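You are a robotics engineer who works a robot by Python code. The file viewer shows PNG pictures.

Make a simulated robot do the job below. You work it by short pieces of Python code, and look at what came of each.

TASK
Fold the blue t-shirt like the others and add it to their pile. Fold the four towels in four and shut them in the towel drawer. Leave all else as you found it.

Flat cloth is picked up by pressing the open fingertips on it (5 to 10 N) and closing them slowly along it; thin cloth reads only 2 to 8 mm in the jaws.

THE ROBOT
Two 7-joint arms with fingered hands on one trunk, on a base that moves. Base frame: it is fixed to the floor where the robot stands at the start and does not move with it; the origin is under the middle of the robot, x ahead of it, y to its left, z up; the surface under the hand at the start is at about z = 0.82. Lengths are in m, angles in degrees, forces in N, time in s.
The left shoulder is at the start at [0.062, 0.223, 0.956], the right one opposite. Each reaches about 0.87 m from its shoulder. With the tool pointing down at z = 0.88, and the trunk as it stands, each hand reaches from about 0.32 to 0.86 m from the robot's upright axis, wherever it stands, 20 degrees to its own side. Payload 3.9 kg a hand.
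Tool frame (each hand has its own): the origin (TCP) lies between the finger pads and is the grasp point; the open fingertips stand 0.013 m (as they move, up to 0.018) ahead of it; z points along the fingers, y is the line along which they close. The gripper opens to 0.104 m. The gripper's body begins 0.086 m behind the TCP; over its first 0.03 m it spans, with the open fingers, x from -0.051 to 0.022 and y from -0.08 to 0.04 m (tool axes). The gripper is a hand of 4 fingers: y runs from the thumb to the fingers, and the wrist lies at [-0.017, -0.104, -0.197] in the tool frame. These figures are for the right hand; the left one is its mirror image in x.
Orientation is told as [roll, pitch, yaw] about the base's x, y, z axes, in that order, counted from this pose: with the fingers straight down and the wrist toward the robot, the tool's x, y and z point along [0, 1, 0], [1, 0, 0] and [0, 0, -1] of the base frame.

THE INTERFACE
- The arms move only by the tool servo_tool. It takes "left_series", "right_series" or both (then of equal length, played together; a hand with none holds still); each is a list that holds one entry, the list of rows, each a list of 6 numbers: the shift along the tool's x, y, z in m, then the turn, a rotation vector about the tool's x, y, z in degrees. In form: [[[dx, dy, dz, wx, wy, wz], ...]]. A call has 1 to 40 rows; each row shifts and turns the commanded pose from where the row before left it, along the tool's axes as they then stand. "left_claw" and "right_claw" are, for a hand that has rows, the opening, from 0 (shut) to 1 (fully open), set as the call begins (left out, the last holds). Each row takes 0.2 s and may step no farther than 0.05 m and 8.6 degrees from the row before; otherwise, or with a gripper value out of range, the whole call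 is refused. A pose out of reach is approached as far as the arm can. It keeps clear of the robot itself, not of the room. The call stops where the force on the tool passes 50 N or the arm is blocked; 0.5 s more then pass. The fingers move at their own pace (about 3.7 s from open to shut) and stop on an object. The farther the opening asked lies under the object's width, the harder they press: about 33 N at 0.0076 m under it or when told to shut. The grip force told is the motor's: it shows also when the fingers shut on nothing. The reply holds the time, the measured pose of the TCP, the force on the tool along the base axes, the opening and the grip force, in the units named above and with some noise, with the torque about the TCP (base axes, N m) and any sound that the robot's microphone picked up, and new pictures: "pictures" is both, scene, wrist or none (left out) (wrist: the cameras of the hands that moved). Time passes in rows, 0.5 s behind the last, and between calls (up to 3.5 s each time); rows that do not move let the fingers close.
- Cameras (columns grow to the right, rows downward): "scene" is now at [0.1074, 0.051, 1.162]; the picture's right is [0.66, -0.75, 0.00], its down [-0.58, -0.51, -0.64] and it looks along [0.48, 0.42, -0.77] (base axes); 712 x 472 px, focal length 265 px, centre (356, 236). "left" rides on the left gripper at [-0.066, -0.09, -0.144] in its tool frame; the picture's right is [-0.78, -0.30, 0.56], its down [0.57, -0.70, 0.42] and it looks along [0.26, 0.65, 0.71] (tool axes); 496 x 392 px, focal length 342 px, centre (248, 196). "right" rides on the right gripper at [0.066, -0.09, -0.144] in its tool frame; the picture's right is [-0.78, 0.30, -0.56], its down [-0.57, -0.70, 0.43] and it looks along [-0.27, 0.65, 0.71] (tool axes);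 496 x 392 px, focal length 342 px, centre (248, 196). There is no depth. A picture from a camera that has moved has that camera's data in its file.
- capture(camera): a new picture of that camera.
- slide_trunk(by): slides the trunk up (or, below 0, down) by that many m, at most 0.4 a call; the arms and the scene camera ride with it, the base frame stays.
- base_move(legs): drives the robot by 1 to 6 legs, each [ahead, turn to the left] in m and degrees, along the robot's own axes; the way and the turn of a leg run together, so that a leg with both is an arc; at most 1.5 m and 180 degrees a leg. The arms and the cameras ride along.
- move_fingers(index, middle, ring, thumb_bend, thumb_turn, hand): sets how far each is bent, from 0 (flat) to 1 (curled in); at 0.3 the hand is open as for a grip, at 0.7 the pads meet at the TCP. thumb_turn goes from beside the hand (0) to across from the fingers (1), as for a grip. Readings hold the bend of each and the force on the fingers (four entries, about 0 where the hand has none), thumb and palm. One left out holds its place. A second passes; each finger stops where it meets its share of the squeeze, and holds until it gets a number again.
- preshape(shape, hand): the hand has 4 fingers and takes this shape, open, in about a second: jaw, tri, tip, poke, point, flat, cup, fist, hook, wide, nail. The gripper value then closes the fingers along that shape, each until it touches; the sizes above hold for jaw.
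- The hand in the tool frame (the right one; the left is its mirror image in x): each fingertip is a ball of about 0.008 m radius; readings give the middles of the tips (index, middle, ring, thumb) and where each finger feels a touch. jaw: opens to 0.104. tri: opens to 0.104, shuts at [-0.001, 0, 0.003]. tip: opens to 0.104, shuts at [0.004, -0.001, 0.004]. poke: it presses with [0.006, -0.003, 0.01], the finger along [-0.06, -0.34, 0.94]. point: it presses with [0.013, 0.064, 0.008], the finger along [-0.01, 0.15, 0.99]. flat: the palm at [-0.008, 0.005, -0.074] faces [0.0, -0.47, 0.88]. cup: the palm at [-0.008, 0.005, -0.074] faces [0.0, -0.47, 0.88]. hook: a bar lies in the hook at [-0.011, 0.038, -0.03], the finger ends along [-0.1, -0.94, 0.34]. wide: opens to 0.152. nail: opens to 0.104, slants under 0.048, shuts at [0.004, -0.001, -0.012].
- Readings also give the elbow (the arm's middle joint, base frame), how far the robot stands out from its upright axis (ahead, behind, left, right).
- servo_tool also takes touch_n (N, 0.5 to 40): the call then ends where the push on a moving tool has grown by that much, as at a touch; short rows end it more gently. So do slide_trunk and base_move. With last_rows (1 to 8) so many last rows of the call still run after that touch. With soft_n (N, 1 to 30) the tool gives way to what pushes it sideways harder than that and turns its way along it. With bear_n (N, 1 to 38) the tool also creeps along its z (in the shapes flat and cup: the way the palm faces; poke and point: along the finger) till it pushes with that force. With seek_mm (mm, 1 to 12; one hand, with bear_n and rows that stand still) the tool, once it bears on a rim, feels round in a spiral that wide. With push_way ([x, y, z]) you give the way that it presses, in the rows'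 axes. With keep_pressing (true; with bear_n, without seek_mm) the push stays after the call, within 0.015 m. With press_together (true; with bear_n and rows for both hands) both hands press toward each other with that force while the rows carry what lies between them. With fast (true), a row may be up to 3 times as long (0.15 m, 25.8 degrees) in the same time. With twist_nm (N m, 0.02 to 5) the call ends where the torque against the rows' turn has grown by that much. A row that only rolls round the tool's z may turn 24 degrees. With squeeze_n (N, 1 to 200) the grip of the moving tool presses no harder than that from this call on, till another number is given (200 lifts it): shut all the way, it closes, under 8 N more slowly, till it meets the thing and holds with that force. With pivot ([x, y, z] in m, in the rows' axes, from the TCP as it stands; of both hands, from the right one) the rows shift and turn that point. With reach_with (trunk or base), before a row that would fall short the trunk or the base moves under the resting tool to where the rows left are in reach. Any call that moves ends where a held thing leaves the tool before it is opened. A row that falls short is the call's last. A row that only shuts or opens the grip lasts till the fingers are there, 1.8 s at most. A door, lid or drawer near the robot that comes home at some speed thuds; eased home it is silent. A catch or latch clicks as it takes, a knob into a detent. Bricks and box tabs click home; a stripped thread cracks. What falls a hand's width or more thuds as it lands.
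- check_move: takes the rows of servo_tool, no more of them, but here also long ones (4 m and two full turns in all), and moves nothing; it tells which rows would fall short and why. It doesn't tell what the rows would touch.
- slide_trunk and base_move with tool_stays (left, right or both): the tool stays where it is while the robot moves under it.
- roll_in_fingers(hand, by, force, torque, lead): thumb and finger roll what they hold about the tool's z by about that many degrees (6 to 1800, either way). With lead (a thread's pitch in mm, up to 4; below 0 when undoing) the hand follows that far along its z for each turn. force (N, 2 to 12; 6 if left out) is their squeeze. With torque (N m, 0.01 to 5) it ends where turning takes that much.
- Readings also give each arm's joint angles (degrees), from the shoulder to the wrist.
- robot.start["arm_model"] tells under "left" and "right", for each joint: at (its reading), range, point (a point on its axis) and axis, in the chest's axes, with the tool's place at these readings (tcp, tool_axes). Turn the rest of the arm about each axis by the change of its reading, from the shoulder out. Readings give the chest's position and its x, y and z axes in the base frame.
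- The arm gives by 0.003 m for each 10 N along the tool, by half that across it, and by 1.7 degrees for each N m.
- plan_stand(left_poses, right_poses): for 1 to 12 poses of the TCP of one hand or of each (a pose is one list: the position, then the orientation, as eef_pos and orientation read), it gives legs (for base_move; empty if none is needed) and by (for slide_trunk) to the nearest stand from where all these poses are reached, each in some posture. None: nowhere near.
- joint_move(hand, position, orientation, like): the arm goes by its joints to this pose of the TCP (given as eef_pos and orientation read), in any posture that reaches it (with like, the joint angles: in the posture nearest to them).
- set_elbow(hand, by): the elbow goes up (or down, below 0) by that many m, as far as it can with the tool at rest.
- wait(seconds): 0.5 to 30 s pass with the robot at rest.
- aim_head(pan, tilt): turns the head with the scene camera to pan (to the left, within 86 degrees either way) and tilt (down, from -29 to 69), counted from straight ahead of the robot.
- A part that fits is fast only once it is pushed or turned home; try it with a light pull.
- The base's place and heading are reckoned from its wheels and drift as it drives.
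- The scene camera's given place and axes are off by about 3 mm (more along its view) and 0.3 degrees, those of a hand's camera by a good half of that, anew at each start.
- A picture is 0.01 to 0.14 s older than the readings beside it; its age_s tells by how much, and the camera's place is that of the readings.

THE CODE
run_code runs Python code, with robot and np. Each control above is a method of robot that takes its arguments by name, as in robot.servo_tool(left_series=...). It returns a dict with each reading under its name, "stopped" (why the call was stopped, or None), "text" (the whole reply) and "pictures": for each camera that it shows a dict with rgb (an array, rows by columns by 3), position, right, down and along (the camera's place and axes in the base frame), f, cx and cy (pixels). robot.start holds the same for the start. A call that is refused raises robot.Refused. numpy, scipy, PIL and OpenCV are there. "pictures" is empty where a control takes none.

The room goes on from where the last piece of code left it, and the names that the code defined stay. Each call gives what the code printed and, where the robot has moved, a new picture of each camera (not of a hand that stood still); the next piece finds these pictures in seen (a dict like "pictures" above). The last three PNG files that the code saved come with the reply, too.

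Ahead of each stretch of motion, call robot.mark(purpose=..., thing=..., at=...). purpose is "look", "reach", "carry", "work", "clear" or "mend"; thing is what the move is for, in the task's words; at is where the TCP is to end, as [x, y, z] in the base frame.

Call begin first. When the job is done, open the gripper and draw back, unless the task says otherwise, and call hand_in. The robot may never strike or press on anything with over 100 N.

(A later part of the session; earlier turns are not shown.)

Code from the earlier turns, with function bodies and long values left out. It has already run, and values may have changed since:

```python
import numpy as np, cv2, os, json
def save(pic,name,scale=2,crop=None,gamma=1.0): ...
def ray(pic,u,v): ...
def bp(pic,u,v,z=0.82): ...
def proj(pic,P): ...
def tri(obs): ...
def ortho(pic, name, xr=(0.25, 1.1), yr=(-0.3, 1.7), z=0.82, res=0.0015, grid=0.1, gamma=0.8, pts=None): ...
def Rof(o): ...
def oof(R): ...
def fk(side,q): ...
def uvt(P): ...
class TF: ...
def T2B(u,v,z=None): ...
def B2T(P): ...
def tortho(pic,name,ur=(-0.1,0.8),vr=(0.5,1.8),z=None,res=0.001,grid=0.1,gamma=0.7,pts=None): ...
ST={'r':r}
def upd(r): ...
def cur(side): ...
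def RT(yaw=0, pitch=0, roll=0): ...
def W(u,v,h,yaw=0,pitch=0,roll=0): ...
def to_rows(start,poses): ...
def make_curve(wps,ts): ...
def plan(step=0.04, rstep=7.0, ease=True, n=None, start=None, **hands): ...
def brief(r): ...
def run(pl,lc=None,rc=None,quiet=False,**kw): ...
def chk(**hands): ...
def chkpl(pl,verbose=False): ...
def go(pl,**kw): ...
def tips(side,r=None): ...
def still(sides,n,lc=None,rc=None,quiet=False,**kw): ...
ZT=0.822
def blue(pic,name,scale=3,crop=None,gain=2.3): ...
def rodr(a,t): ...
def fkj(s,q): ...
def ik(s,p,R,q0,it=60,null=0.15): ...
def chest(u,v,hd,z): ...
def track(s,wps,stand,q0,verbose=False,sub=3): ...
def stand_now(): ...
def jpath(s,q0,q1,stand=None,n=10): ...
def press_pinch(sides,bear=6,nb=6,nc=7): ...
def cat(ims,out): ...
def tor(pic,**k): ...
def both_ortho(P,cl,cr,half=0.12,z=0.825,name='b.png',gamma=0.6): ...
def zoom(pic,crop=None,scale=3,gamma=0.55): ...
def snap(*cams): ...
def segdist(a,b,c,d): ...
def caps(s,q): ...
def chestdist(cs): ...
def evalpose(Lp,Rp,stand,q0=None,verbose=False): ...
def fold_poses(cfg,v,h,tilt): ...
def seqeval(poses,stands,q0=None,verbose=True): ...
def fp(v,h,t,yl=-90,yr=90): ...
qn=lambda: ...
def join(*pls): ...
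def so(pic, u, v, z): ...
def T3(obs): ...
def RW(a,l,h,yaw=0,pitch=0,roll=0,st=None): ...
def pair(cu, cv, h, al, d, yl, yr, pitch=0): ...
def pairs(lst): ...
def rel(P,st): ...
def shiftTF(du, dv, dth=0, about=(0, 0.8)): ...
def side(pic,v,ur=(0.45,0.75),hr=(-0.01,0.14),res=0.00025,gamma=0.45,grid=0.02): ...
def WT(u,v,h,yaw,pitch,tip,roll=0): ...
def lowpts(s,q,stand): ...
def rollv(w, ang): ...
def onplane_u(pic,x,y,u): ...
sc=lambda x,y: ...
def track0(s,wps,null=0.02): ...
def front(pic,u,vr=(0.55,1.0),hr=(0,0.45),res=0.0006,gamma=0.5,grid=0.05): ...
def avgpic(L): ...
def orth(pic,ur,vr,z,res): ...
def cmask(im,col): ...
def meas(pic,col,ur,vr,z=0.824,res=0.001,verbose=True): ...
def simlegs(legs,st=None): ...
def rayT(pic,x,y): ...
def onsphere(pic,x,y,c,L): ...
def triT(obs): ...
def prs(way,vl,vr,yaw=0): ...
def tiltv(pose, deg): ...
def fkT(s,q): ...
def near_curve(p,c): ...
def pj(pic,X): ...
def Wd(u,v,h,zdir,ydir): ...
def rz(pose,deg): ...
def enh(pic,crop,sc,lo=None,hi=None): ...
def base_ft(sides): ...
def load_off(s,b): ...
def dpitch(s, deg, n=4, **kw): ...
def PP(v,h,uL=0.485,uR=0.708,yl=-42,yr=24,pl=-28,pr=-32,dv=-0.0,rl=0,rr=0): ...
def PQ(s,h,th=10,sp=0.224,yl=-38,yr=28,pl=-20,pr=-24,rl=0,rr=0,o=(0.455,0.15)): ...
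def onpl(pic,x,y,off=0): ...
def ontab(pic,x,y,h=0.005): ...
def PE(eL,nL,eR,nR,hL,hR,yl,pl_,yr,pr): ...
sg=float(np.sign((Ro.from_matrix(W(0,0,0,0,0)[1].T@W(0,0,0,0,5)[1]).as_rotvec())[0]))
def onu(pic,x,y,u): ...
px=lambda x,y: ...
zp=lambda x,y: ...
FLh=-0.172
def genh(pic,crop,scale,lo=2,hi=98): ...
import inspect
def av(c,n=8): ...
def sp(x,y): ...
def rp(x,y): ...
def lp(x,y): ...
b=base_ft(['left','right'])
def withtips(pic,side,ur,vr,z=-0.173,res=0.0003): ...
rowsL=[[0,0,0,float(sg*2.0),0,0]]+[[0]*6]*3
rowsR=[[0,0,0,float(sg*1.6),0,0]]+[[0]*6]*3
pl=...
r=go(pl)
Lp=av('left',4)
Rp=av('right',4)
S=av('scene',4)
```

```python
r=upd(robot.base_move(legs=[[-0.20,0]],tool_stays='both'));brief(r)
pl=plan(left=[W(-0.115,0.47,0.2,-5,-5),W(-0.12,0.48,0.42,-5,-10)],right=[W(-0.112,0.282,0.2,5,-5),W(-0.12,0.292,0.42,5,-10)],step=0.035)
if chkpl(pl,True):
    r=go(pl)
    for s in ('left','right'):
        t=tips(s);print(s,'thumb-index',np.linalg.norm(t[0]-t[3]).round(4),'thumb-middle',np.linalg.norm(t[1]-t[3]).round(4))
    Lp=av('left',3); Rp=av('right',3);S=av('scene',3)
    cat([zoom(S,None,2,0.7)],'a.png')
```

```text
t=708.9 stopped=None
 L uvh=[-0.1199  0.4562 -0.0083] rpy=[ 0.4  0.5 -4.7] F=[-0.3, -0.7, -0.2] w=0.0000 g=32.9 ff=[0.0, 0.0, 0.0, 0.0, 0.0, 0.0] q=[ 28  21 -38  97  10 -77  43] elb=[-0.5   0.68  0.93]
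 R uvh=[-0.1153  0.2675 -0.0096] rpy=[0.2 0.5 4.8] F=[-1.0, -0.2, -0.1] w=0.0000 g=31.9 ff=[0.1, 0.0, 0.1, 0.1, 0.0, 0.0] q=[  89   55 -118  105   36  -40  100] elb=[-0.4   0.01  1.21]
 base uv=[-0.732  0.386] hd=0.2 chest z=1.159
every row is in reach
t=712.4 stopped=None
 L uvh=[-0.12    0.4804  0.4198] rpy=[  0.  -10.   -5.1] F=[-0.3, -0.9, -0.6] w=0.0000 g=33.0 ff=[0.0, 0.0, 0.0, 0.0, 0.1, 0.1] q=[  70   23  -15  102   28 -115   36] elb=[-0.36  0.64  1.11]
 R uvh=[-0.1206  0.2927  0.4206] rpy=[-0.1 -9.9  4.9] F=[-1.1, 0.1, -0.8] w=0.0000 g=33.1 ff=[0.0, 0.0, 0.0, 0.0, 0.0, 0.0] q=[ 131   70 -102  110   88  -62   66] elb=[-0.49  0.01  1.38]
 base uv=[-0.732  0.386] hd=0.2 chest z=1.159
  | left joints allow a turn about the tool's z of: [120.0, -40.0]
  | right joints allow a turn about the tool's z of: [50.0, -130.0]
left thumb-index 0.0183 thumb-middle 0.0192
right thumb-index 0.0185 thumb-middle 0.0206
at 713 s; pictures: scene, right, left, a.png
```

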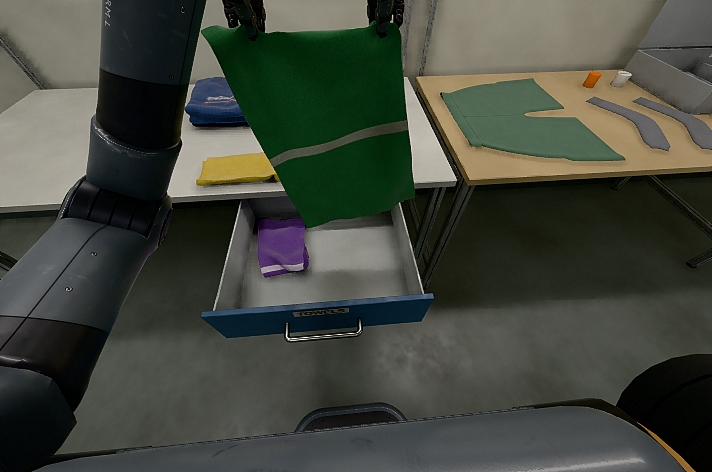

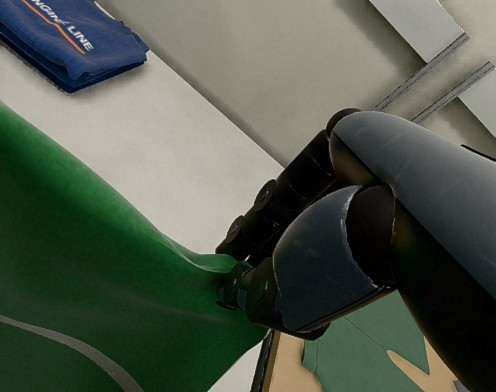

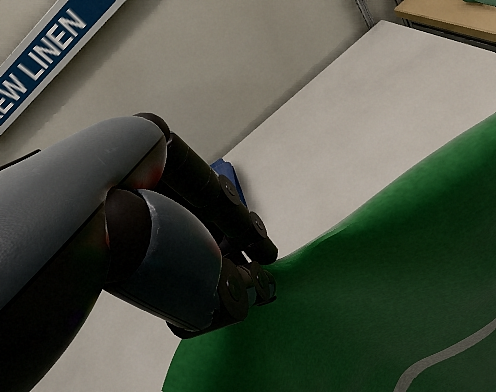

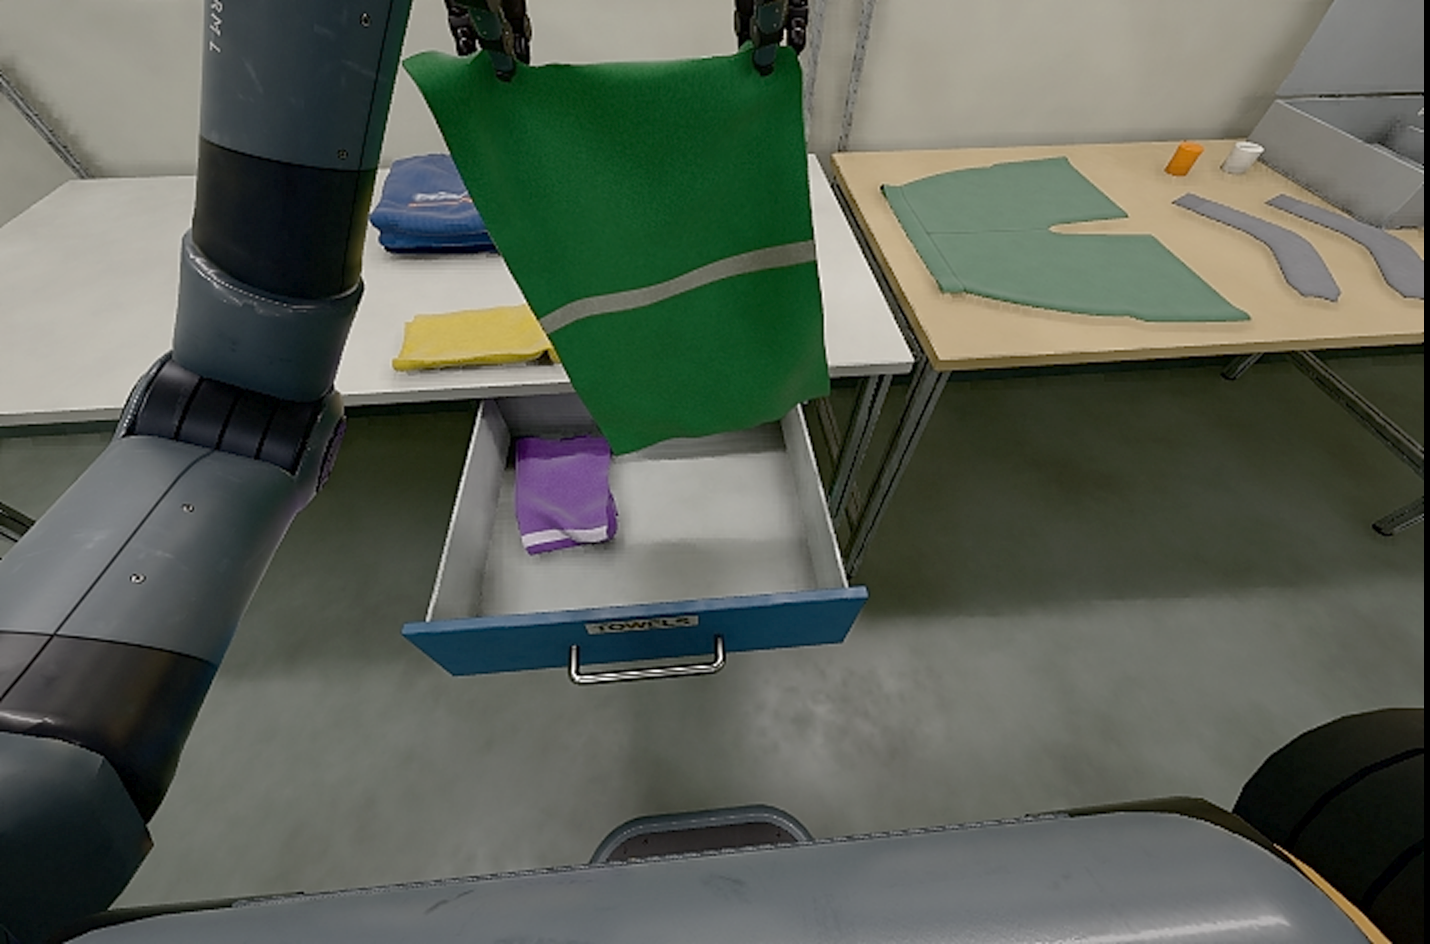

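```python
import linecache,re
keys=sorted([k for k in linecache.cache if k.startswith('code')],key=lambda k:int(k[4:]))
print(len(keys))
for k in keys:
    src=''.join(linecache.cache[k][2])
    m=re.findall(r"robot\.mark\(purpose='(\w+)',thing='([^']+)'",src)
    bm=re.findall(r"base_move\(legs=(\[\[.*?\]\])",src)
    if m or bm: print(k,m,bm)
```

```text
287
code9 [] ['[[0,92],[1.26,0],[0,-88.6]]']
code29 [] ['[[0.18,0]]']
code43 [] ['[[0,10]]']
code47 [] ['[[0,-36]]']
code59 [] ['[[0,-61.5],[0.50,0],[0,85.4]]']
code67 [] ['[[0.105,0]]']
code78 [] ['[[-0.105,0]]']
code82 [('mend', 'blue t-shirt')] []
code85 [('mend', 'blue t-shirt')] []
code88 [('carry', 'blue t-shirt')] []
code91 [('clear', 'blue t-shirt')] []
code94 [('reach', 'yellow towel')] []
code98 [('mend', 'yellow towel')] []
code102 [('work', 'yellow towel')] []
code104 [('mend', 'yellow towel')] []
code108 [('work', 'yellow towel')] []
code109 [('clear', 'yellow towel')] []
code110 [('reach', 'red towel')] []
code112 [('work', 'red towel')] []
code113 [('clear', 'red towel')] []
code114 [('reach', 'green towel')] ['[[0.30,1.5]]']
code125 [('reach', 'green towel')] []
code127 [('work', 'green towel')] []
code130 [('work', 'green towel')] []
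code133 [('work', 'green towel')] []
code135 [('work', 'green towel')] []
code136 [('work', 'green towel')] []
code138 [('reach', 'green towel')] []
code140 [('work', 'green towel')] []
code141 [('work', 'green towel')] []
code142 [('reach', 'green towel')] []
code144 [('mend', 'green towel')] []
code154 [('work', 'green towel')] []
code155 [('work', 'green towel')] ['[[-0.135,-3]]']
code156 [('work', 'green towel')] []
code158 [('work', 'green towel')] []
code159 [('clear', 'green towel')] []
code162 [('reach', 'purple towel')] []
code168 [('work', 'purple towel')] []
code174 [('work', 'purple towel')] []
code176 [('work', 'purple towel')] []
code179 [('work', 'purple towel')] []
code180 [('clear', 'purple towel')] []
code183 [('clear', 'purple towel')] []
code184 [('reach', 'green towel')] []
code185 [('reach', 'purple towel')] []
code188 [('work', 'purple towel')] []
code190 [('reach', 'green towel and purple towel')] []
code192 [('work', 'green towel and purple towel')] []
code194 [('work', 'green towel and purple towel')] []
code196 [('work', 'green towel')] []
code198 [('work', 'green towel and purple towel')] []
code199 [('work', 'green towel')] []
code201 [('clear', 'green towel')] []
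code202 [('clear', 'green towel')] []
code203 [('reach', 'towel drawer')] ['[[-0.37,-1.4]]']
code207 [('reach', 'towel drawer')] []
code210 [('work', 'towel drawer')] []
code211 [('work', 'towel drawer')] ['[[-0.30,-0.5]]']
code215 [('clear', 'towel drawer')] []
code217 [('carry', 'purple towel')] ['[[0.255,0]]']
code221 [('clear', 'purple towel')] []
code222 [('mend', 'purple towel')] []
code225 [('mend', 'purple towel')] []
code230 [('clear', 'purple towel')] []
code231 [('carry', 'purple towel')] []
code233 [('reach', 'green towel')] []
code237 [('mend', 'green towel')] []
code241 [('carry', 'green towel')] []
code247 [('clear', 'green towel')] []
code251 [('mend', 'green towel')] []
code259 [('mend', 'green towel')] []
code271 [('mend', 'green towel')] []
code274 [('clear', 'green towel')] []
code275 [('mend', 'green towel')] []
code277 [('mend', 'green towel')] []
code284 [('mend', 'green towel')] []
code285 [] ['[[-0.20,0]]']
at 713 s; pictures: none, as the robot has not moved
```

```python
def pair(C,psi,s,h,pitch,half=0.094,tw=5,lat=0.0):
    a=np.radians(psi);d=np.array([np.cos(a),np.sin(a)]);n=np.array([-np.sin(a),np.cos(a)])
    P=np.array(C)+s*d+lat*n
    L=P+half*n;R=P-half*n
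    return W(L[0],L[1],h,psi-tw,pitch),W(R[0],R[1],h,psi+tw,pitch)
for psi in (45,-45):
    C=(0.27,1.28)
    ps=[pair(C,psi,0.19,0.40,-25),pair(C,psi,0.0,0.32,-20),pair(C,psi,-0.13,0.19,-5),pair(C,psi,0.0,0.09,5),pair(C,psi,0.065,0.022,5),pair(C,0,0.0,0.15,0),
        pair(C,-psi,0,0.016,-1,half=0.075,tw=14),pair(C,0,0,0.2,-1,half=0.075,tw=14)]
    print(psi)
    res=seqeval(ps,[(-0.27,1.28,0,1.16)]*len(ps),q0=qn())
```

```text
45
(-0.27, 1.28, 0, 1.16) err 0.000 mg 14 chest 0.069 arms 0.041 {'left': [115, 70, -92, 118, 59, -101, 104], 'right': [96, 37, -61, 67, 93, -46, 2]}
(-0.27, 1.28, 0, 1.16) err 0.000 mg 11 chest 0.068 arms 0.040 {'left': [136, 53, -102, 133, 87, -101, 137], 'right': [78, 75, -57, 115, 92, -42, 14]}
(-0.27, 1.28, 0, 1.16) err 0.000 mg 10 chest 0.045 arms 0.034 {'left': [133, 33, -99, 134, 99, -88, 158], 'right': [65, 93, -60, 133, 94, -42, 8]}
(-0.27, 1.28, 0, 1.16) err 0.000 mg 13 chest 0.085 arms 0.030 {'left': [96, 53, -101, 131, 66, -89, 141], 'right': [69, 56, -71, 104, 77, -53, 13]}
(-0.27, 1.28, 0, 1.16) err 0.000 mg 22 chest 0.082 arms 0.030 {'left': [75, 55, -93, 122, 49, -88, 130], 'right': [68, 40, -74, 84, 74, -49, 9]}
(-0.27, 1.28, 0, 1.16) err 0.000 mg 13 chest 0.104 arms 0.032 {'left': [83, 71, -86, 131, 51, -67, 85], 'right': [65, 67, -67, 130, 48, -76, 77]}
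(-0.27, 1.28, 0, 1.16) err 0.000 mg 12 chest 0.084 arms 0.027 {'left': [67, 56, -81, 102, 77, -35, 4], 'right': [58, 43, -82, 122, 29, -103, 122]}
(-0.27, 1.28, 0, 1.16) err 0.000 mg 13 chest 0.105 arms 0.027 {'left': [76, 70, -69, 131, 58, -71, 70], 'right': [72, 68, -65, 131, 57, -73, 69]}
-45
(-0.27, 1.28, 0, 1.16) err 0.000 mg 18 chest 0.057 arms 0.041 {'left': [82, 18, -23, 65, 60, -67, -4], 'right': [123, 70, -101, 118, 62, -97, 106]}
(-0.27, 1.28, 0, 1.16) err 0.000 mg 11 chest 0.068 arms 0.040 {'left': [51, 46, -19, 113, 71, -73, 8], 'right': [136, 53, -102, 133, 87, -101, 137]}
(-0.27, 1.28, 0, 1.16) err 0.000 mg 10 chest 0.045 arms 0.034 {'left': [27, 64, -14, 130, 77, -72, 5], 'right': [133, 33, -99, 134, 99, -88, 158]}
(-0.27, 1.28, 0, 1.16) err 0.000 mg 13 chest 0.085 arms 0.030 {'left': [50, 44, -45, 102, 64, -71, 7], 'right': [96, 53, -101, 131, 66, -89, 141]}
(-0.27, 1.28, 0, 1.16) err 0.000 mg 23 chest 0.071 arms 0.030 {'left': [55, 32, -53, 82, 60, -62, 2], 'right': [75, 55, -93, 121, 49, -88, 130]}
(-0.27, 1.28, 0, 1.16) err 0.000 mg 13 chest 0.102 arms 0.032 {'left': [53, 60, -54, 129, 44, -84, 71], 'right': [82, 71, -85, 131, 51, -67, 84]}
(-0.27, 1.28, 0, 1.16) err 0.000 mg 9 chest 0.080 arms 0.027 {'left': [51, 40, -76, 121, 24, -106, 116], 'right': [67, 56, -81, 102, 77, -35, 4]}
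(-0.27, 1.28, 0, 1.16) err 0.000 mg 13 chest 0.105 arms 0.027 {'left': [66, 66, -59, 130, 56, -77, 67], 'right': [76, 70, -69, 131, 58, -71, 70]}
at 713 s; pictures: none, as the robot has not moved
```

```python
print('bottom',onu(S,305,227,-0.14),onu(S,413,197,-0.13))
robot.mark(purpose='carry',thing='green towel',at=list(map(float,W(0.31,1.19,0.42)[0])))
r=upd(robot.base_move(legs=[[0,84],[0.57,0],[0.54,-84]]));brief(r)
for s in ('left','right'):
    t=tips(s);print(s,'thumb-index',np.linalg.norm(t[0]-t[3]).round(4),'thumb-middle',np.linalg.norm(t[1]-t[3]).round(4))
S=av('scene',4)
cat([zoom(S,None,2,0.7)],'a.png')
cat([tor(S,ur=(-0.4,0.8),vr=(0.2,1.9),z=ZT,res=0.0015,grid=0.1)],'c.png')
```

```text
bottom [-0.14    0.4757 -0.0048] [-0.13    0.1924  0.0733]
t=723.7 stopped=None
 L uvh=[0.3442 1.3965 0.4193] rpy=[ -0.2 -10.   -5.3] F=[-0.4, -1.7, 0.0] w=0.0000 g=32.9 ff=[0.0, 0.0, 0.0, 0.0, 0.1, 0.1] q=[  70   23  -15  102   28 -115   36] elb=[0.1  1.56 1.11]
 R uvh=[0.3426 1.2095 0.4199] rpy=[  0.  -10.    4.8] F=[-0.7, 1.0, -1.0] w=0.0000 g=33.2 ff=[0.0, 0.0, 0.0, 0.0, 0.0, 0.0] q=[ 131   70 -101  110   88  -62   66] elb=[-0.03  0.92  1.37]
 base uv=[-0.269  1.305] hd=-0.1 chest z=1.159
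  | cut short: leg 3
left thumb-index 0.019 thumb-middle 0.018
right thumb-index 0.0182 thumb-middle 0.0196
at 724 s; pictures: scene, right, left, a.png, c.png
```

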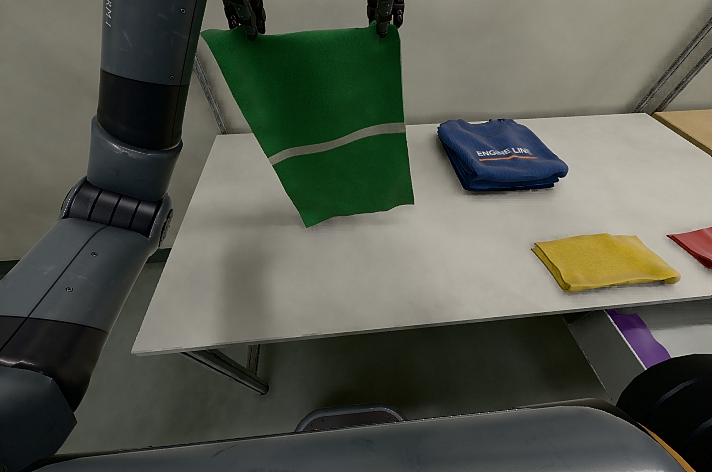

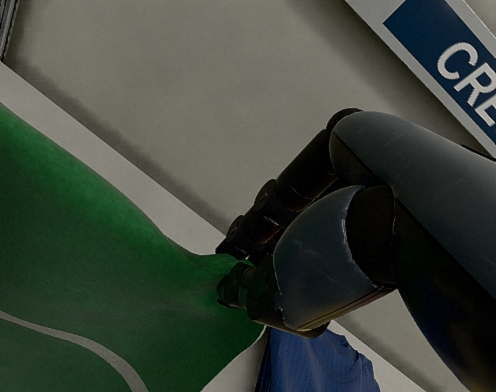

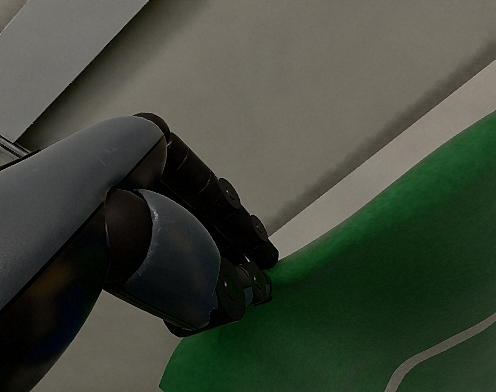

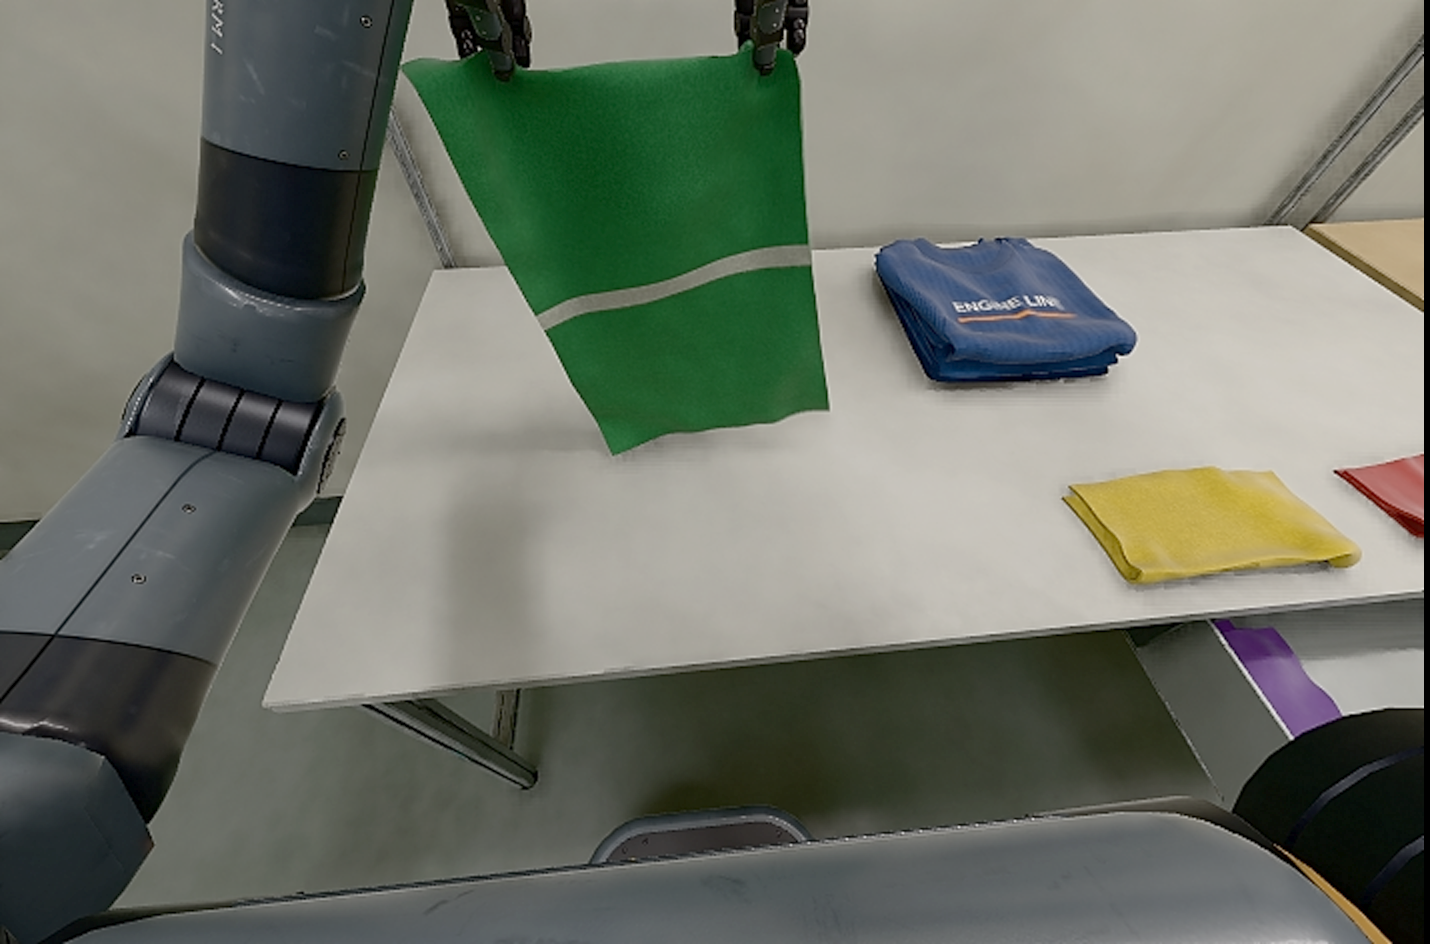

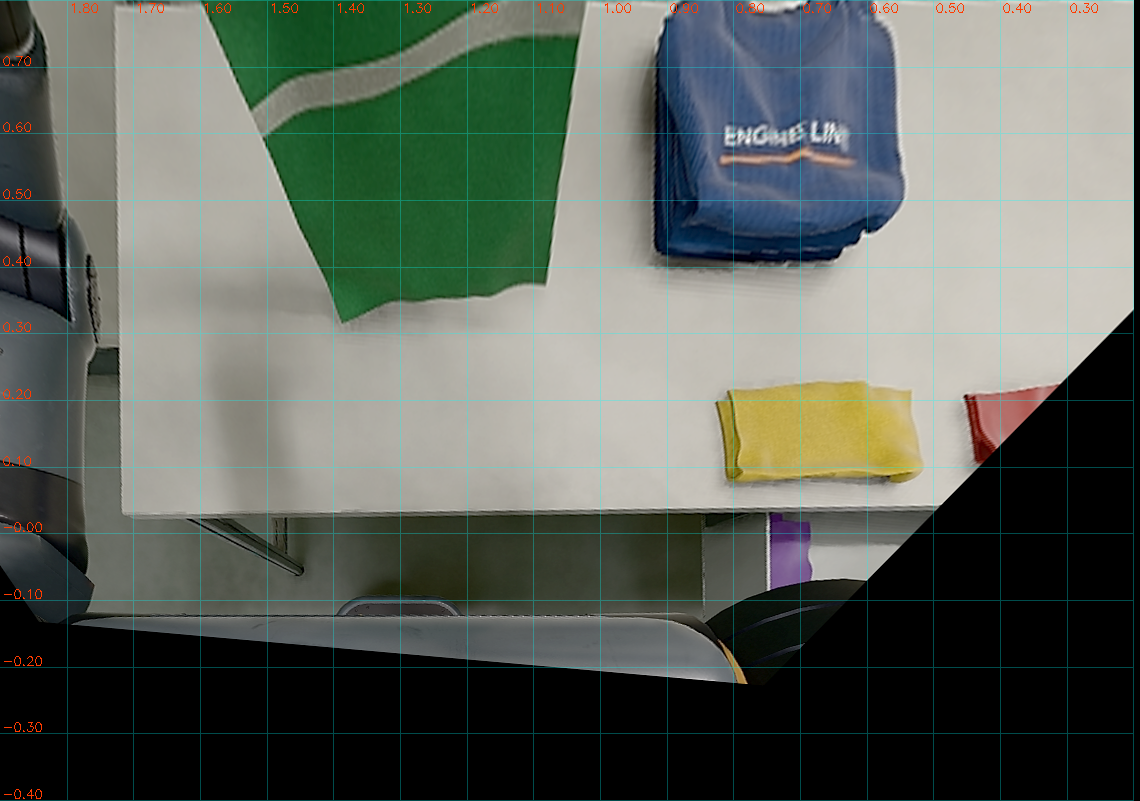

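```python
Y=meas(S,'yellow',(0.04,0.3),(0.45,0.95))
shiftTF(Y['c'][0]-0.122,Y['c'][1]-0.673,0.5,about=(0.122,0.673))
Y=meas(S,'yellow',(0.02,0.3),(0.45,0.95))
brief(ST['r'])
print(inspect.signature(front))
S=av('scene',6)
uu=B2T(cur('left')[0])[0]
cat([front(S,uu+0.005,vr=(1.0,1.52),hr=(-0.02,0.48),res=0.0007),tor(S,ur=(-0.1,0.8),vr=(0.9,1.8),z=ZT,res=0.00126,grid=0.1)],'f.png')
```

```text
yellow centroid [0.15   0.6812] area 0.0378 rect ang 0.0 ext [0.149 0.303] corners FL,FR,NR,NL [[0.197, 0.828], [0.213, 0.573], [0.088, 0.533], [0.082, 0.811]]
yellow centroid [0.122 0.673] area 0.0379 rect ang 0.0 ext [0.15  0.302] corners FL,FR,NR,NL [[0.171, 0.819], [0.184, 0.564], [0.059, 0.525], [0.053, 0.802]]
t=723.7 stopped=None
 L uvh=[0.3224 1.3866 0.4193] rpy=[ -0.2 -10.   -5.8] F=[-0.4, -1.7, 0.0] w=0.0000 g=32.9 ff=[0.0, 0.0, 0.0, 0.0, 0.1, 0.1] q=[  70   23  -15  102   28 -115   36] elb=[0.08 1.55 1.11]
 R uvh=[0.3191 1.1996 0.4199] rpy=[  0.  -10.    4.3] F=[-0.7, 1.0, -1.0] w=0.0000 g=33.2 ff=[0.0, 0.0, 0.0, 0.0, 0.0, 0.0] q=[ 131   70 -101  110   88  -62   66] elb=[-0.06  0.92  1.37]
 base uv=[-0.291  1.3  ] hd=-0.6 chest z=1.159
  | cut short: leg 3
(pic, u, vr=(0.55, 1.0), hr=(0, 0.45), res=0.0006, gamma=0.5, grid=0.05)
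at 726 s; pictures: f.png
```

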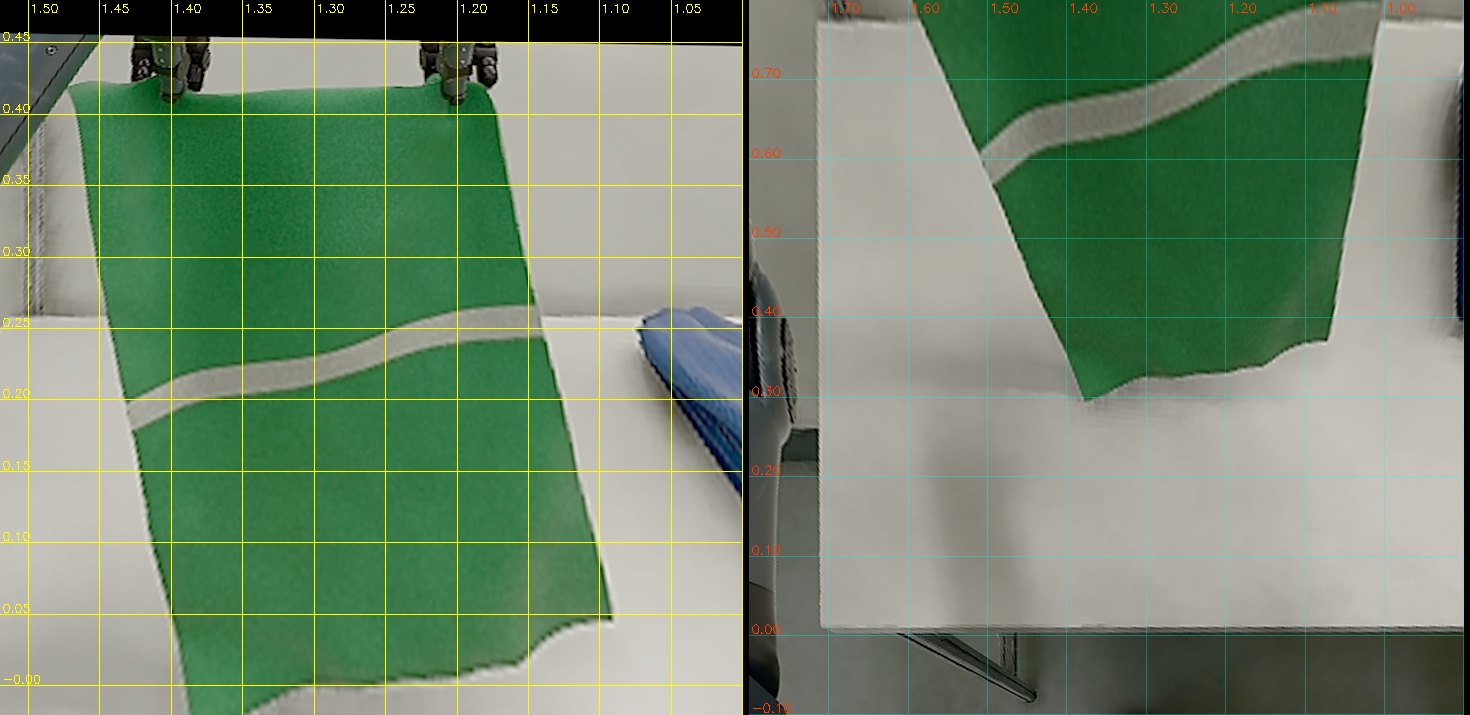

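```python
def gp(C,psi,s,h,pitch,th,lat=0.0,tw=5,dl=0.019,half=0.0915):
    # th: lean of the cloth at the hands from vertical (+ = hands lead toward +d)
    a=np.radians(psi);d=np.array([np.cos(a),np.sin(a),0]);n=np.array([-np.sin(a),np.cos(a),0]);z=np.array([0,0,1.])
    t=np.sin(np.radians(th))*d+np.cos(np.radians(th))*z
    P=np.array([C[0],C[1],0])+s*d+(lat-0.027)*n+h*z
    L=P+half*n+dl*t;R=P-half*n-dl*t
    dy=-np.degrees(np.arctan2(2*dl*np.sin(np.radians(th)),2*half))
    ro=np.degrees(np.arctan2(2*dl*np.cos(np.radians(th)),2*half))*0.6
    return W(*L,psi+dy-tw,pitch,ro),W(*R,psi+dy+tw,pitch,ro)
# sign check of roll: +roll should raise the tool's +x (left) side
print((W(0,0,0,0,0,10)[1][:,0]).round(2))
def mk(C,psi):
    return [gp(C,psi,0.18,0.40,-22,0),gp(C,psi,0.11,0.368,-24,-5),gp(C,psi,0.02,0.33,-22,-8),gp(C,psi,-0.06,0.28,-18,-10),gp(C,psi,-0.135,0.205,-12,-15),gp(C,psi,-0.135,0.162,-4,-5),
            gp(C,psi,-0.07,0.15,6,20),gp(C,psi,0.0,0.108,12,45),gp(C,psi,0.055,0.058,12,70),gp(C,psi,0.082,0.024,8,88)]
for C,psi,hd in [((0.27,1.32),45,0),((0.27,1.40),48,15)]:
    print(C,psi,hd); ps=mk(C,psi); res=seqeval(ps,[(-0.291,1.30,hd,1.16)]*len(ps),q0=qn())
```

```text
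[-0.06  0.98  0.17]
(0.27, 1.32) 45 0
(-0.291, 1.3, 0, 1.16) err 0.000 mg 15 chest 0.050 arms 0.040 {'left': [121, 60, -98, 101, 66, -100, 96], 'right': [98, 21, -45, 37, 95, -59, -18]}
(-0.291, 1.3, 0, 1.16) err 0.000 mg 12 chest 0.074 arms 0.040 {'left': [128, 56, -104, 112, 73, -103, 110], 'right': [80, 40, -44, 74, 91, -54, -5]}
(-0.291, 1.3, 0, 1.16) err 0.000 mg 12 chest 0.062 arms 0.040 {'left': [137, 47, -107, 119, 88, -103, 124], 'right': [66, 55, -39, 97, 93, -54, 0]}
(-0.291, 1.3, 0, 1.16) err 0.000 mg 15 chest 0.049 arms 0.038 {'left': [140, 37, -105, 121, 100, -100, 136], 'right': [54, 67, -34, 110, 96, -54, -1]}
(-0.291, 1.3, 0, 1.16) err 0.000 mg 21 chest 0.033 arms 0.036 {'left': [139, 25, -102, 120, 107, -94, 148], 'right': [39, 76, -30, 119, 99, -52, -7]}
(-0.291, 1.3, 0, 1.16) err 0.000 mg 22 chest 0.038 arms 0.033 {'left': [134, 28, -104, 122, 104, -86, 146], 'right': [41, 73, -37, 118, 91, -56, -1]}
(-0.291, 1.3, 0, 1.16) err 0.000 mg 20 chest 0.064 arms 0.029 {'left': [120, 44, -104, 124, 91, -83, 131], 'right': [56, 59, -48, 106, 82, -67, 10]}
(-0.291, 1.3, 0, 1.16) err 0.000 mg 24 chest 0.083 arms 0.026 {'left': [102, 54, -100, 120, 78, -81, 116], 'right': [64, 45, -57, 90, 76, -69, 14]}
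(-0.291, 1.3, 0, 1.16) err 0.000 mg 31 chest 0.076 arms 0.026 {'left': [85, 57, -94, 113, 64, -77, 108], 'right': [67, 34, -63, 76, 70, -64, 14]}
(-0.291, 1.3, 0, 1.16) err 0.000 mg 34 chest 0.070 arms 0.027 {'left': [73, 57, -89, 110, 51, -76, 107], 'right': [66, 30, -65, 71, 65, -57, 15]}
(0.27, 1.4) 48 15
(-0.291, 1.3, 15, 1.16) err 0.000 mg 8 chest 0.072 arms 0.040 {'left': [96, 41, -64, 87, 41, -107, 78], 'right': [91, 42, -55, 59, 96, -52, -2]}
(-0.291, 1.3, 15, 1.16) err 0.000 mg 17 chest 0.066 arms 0.040 {'left': [123, 47, -98, 104, 67, -98, 103], 'right': [79, 59, -52, 86, 93, -46, 6]}
(-0.291, 1.3, 15, 1.16) err 0.000 mg 16 chest 0.057 arms 0.040 {'left': [132, 42, -101, 114, 80, -99, 118], 'right': [67, 75, -48, 107, 96, -43, 9]}
(-0.291, 1.3, 15, 1.16) err 0.000 mg 17 chest 0.046 arms 0.038 {'left': [136, 34, -100, 118, 91, -98, 130], 'right': [55, 90, -44, 120, 102, -39, 6]}
(-0.291, 1.3, 15, 1.16) err 0.000 mg 15 chest 0.031 arms 0.036 {'left': [136, 24, -98, 120, 99, -93, 142], 'right': [44, 102, -43, 129, 109, -32, -3]}
(-0.291, 1.3, 15, 1.16) err 0.000 mg 16 chest 0.036 arms 0.033 {'left': [131, 25, -101, 121, 96, -86, 140], 'right': [43, 96, -47, 128, 96, -39, 7]}
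(-0.291, 1.3, 15, 1.16) err 0.000 mg 25 chest 0.058 arms 0.029 {'left': [119, 38, -102, 119, 88, -81, 123], 'right': [54, 77, -52, 116, 84, -58, 20]}
(-0.291, 1.3, 15, 1.16) err 0.000 mg 33 chest 0.073 arms 0.026 {'left': [103, 44, -99, 111, 78, -77, 107], 'right': [61, 60, -60, 100, 77, -65, 24]}
(-0.291, 1.3, 15, 1.16) err 0.000 mg 41 chest 0.082 arms 0.026 {'left': [88, 45, -94, 103, 65, -73, 98], 'right': [64, 49, -65, 86, 70, -62, 25]}
(-0.291, 1.3, 15, 1.16) err 0.000 mg 44 chest 0.085 arms 0.027 {'left': [77, 45, -90, 99, 53, -71, 98], 'right': [63, 44, -67, 82, 64, -56, 27]}
at 726 s; pictures: none, as the robot has not moved
```

```python
C=(0.26,1.32);psi=45
ps=mk(C,psi)
s0=gp(C,psi,0.18,0.412,-22,0)
mid=gp((0.245,1.31),22,0.12,0.425,-16,0,dl=0.01,half=0.093,lat=0.012)
pl=plan(left=[mid[0],s0[0]],right=[mid[1],s0[1]],step=0.025,rstep=5)
print([round(float(np.linalg.norm(a[0]-c[0])),3) for a,c in zip(pl['left'],pl['right'])])
plB=plan(left=[p[0] for p in ps[1:]],right=[p[1] for p in ps[1:]],step=0.03,start={'left':s0[0],'right':s0[1]})
if chkpl(join(pl,plB),True):
    robot.mark(purpose='work',thing='green towel',at=list(map(float,ps[-1][1][0])))
    r=go(pl)
    S=av('scene',3)
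    cat([zoom(S,(100,0,500,350),2.5,0.7)],'a.png')
```

```text
[0.187, 0.186, 0.186, 0.186, 0.186, 0.187, 0.188, 0.188, 0.188, 0.188, 0.187, 0.187, 0.187]
every row is in reach
t=728.7 stopped=None
 L uvh=[0.3417 1.4928 0.4312] rpy=[  6.9 -22.   40.1] F=[2.4, -3.1, -0.9] w=0.0000 g=32.7 ff=[0.0, 0.0, 0.0, 0.0, 0.1, 0.1] q=[ 100   58  -69  100   50 -115   86] elb=[0.03 1.65 1.28]
 R uvh=[0.4706 1.3641 0.3931] rpy=[  7.4 -22.2  49.7] F=[-3.6, 1.7, 0.4] w=0.0000 g=33.1 ff=[0.1, 0.0, 0.1, 0.0, 0.0, 0.0] q=[106  26 -69  38 120 -52 -18] elb=[0.07 1.09 1.27]
 base uv=[-0.291  1.3  ] hd=-0.6 chest z=1.158
  | left joints allow a turn about the tool's z of: [160.0, -60.0]
  | right joints allow a turn about the tool's z of: [30.0, 0.0]
at 729 s; pictures: scene, right, left, a.png
```

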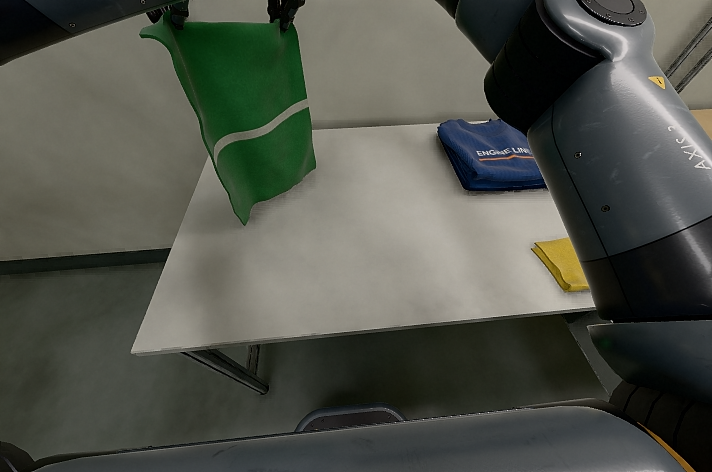

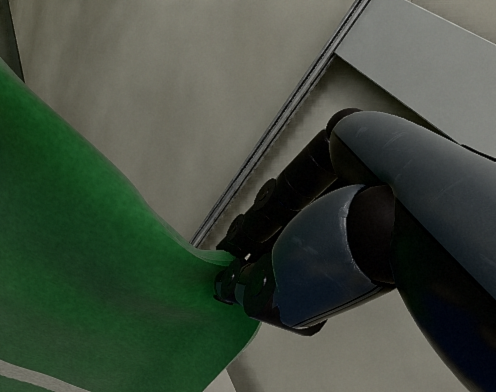

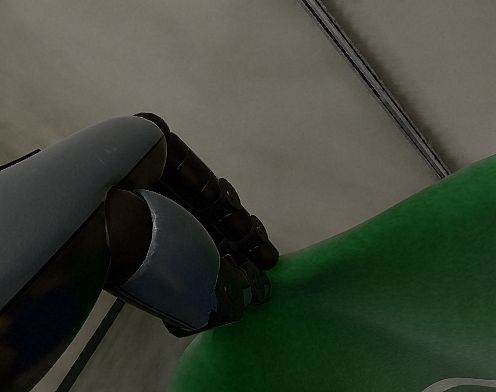

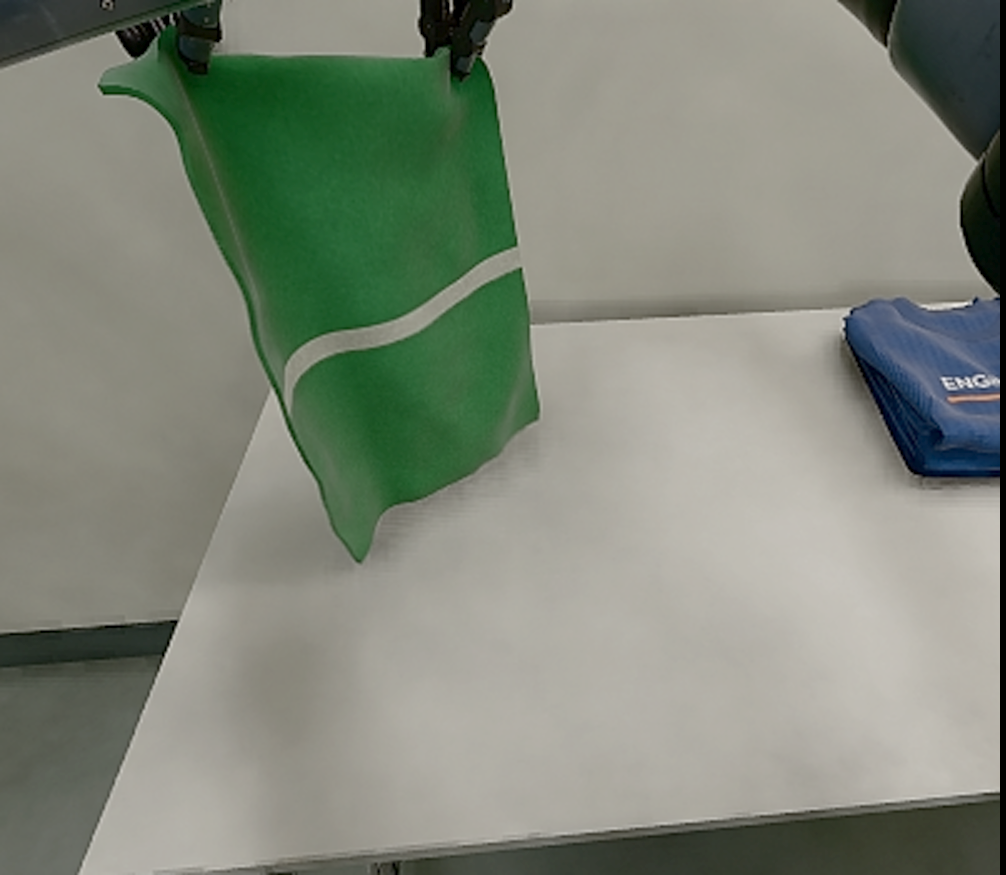

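```python
Lq=W(0.3445,1.4905,0.430,20,-8,7)
pl=plan(left=[Lq],rstep=5)
if chkpl(pl,True):
    r=go(pl)
    S=av('scene',3)
    cat([zoom(S,(100,0,500,350),2.5,0.7)],'a.png')
    for s in ('left','right'):
        t=tips(s);print(s,'thumb-index',np.linalg.norm(t[0]-t[3]).round(4),'thumb-middle',np.linalg.norm(t[1]-t[3]).round(4))
```

```text
every row is in reach
t=733.0 stopped=None
 L uvh=[0.3444 1.491  0.4299] rpy=[ 7.  -8.2 20.2] F=[1.1, -1.9, -0.6] w=0.0000 g=33.5 ff=[0.0, 0.0, 0.0, 0.0, 0.0, 0.0] q=[  99   64  -64   99   66 -101   69] elb=[0.02 1.68 1.28]
 R uvh=[0.4708 1.3637 0.3935] rpy=[  7.2 -22.2  49.6] F=[-3.1, 0.8, 0.2] w=0.0000 g=33.0 ff=[0.1, 0.0, 0.0, 0.1, 0.0, 0.1] q=[106  27 -69  39 120 -52 -18] elb=[0.07 1.09 1.27]
 base uv=[-0.291  1.3  ] hd=-0.6 chest z=1.159
  | left joints allow a turn about the tool's z of: [120.0, -90.0]
left thumb-index 0.0175 thumb-middle 0.0173
right thumb-index 0.018 thumb-middle 0.0216
at 733 s; pictures: scene, left, a.png
```

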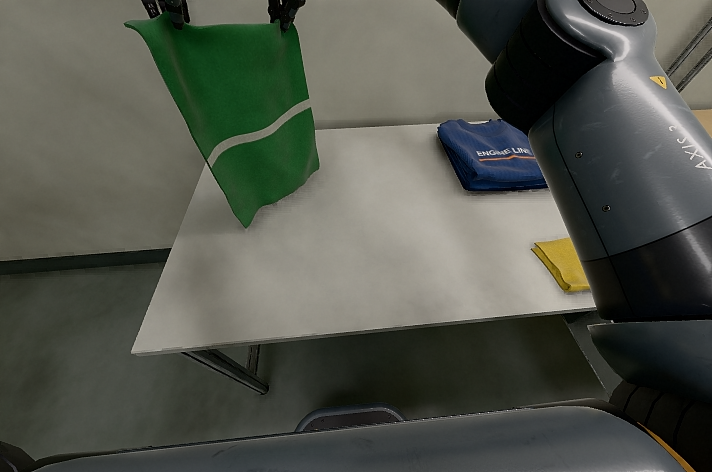

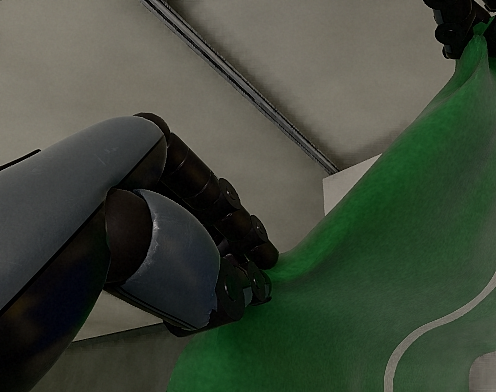

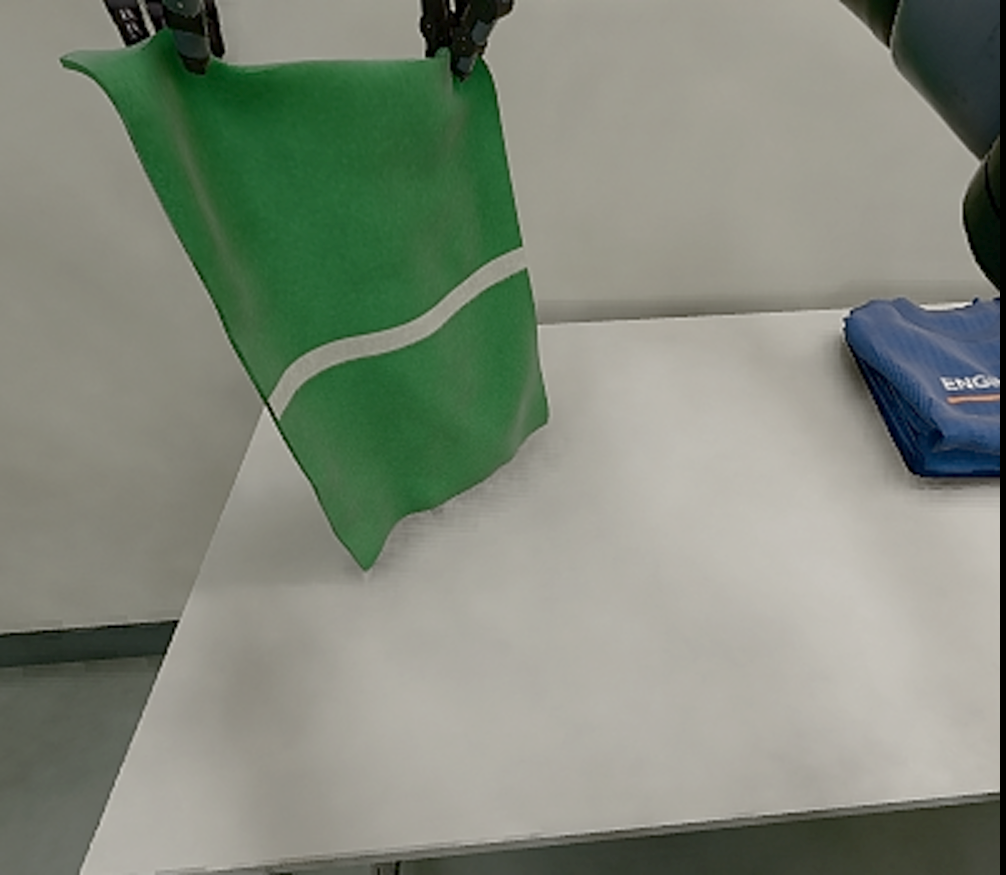

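```python
print([ontab(S,x,y,0.015)[:2].tolist() for x,y in [(246.8,228),(260,208),(290,194),(319,168)]])
def gq(s,h,pitch,th,ly=-20,lp=12,lat=0.0,dl=0.019):
    L,R=gp(C,psi,s,h,pitch,th,lat=lat,half=0.0895,dl=dl)
    dy=-np.degrees(np.arctan2(2*dl*np.sin(np.radians(th)),0.179)); ro=np.degrees(np.arctan2(2*dl*np.cos(np.radians(th)),0.179))*0.6
    q=B2T(L[0]); return W(q[0],q[1],q[2]-ZT,psi+dy-5+ly,pitch+lp,ro),R
way=[gq(0.15,0.395,-22,0,lp=14),gq(0.10,0.374,-22,-4,lp=13),gq(0.02,0.338,-20,-8,lp=11),gq(-0.05,0.292,-17,-10,lp=8)]
pl=plan(left=[p[0] for p in way],right=[p[1] for p in way],step=0.02)
if chkpl(pl,True):
    r=go(pl)
    S=av('scene',4);Lp=av('left',3);Rp=av('right',3)
    cat([zoom(S,(100,0,500,350),2.5,0.7)],'a.png')
```

```text
[[0.2956, 1.5289], [0.3649, 1.5039], [0.4132, 1.4249], [0.5242, 1.3405]]
every row is in reach
t=737.4 stopped=None
 L uvh=[0.176  1.3267 0.3113] rpy=[ 7.3 -8.8 21.8] F=[2.5, -2.3, -0.5] w=0.0000 g=33.7 ff=[0.0, 0.0, 0.0, 0.0, 0.1, 0.0] q=[ 119   55  -85  131   84 -103  116] elb=[0.01 1.62 1.35]
 R uvh=[0.3097 1.2031 0.2742] rpy=[  7.1 -17.1  52.2] F=[-4.1, 1.4, 0.4] w=0.0000 g=32.7 ff=[0.1, 0.1, 0.1, 0.0, 0.1, 0.0] q=[ 92  78 -79 110 120 -36  -9] elb=[-0.04  0.85  1.26]
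 base uv=[-0.291  1.3  ] hd=-0.6 chest z=1.159
  | left joints allow a turn about the tool's z of: [260.0, -90.0]
  | right joints allow a turn about the tool's z of: [70.0, -160.0]
at 738 s; pictures: scene, right, left, a.png
```

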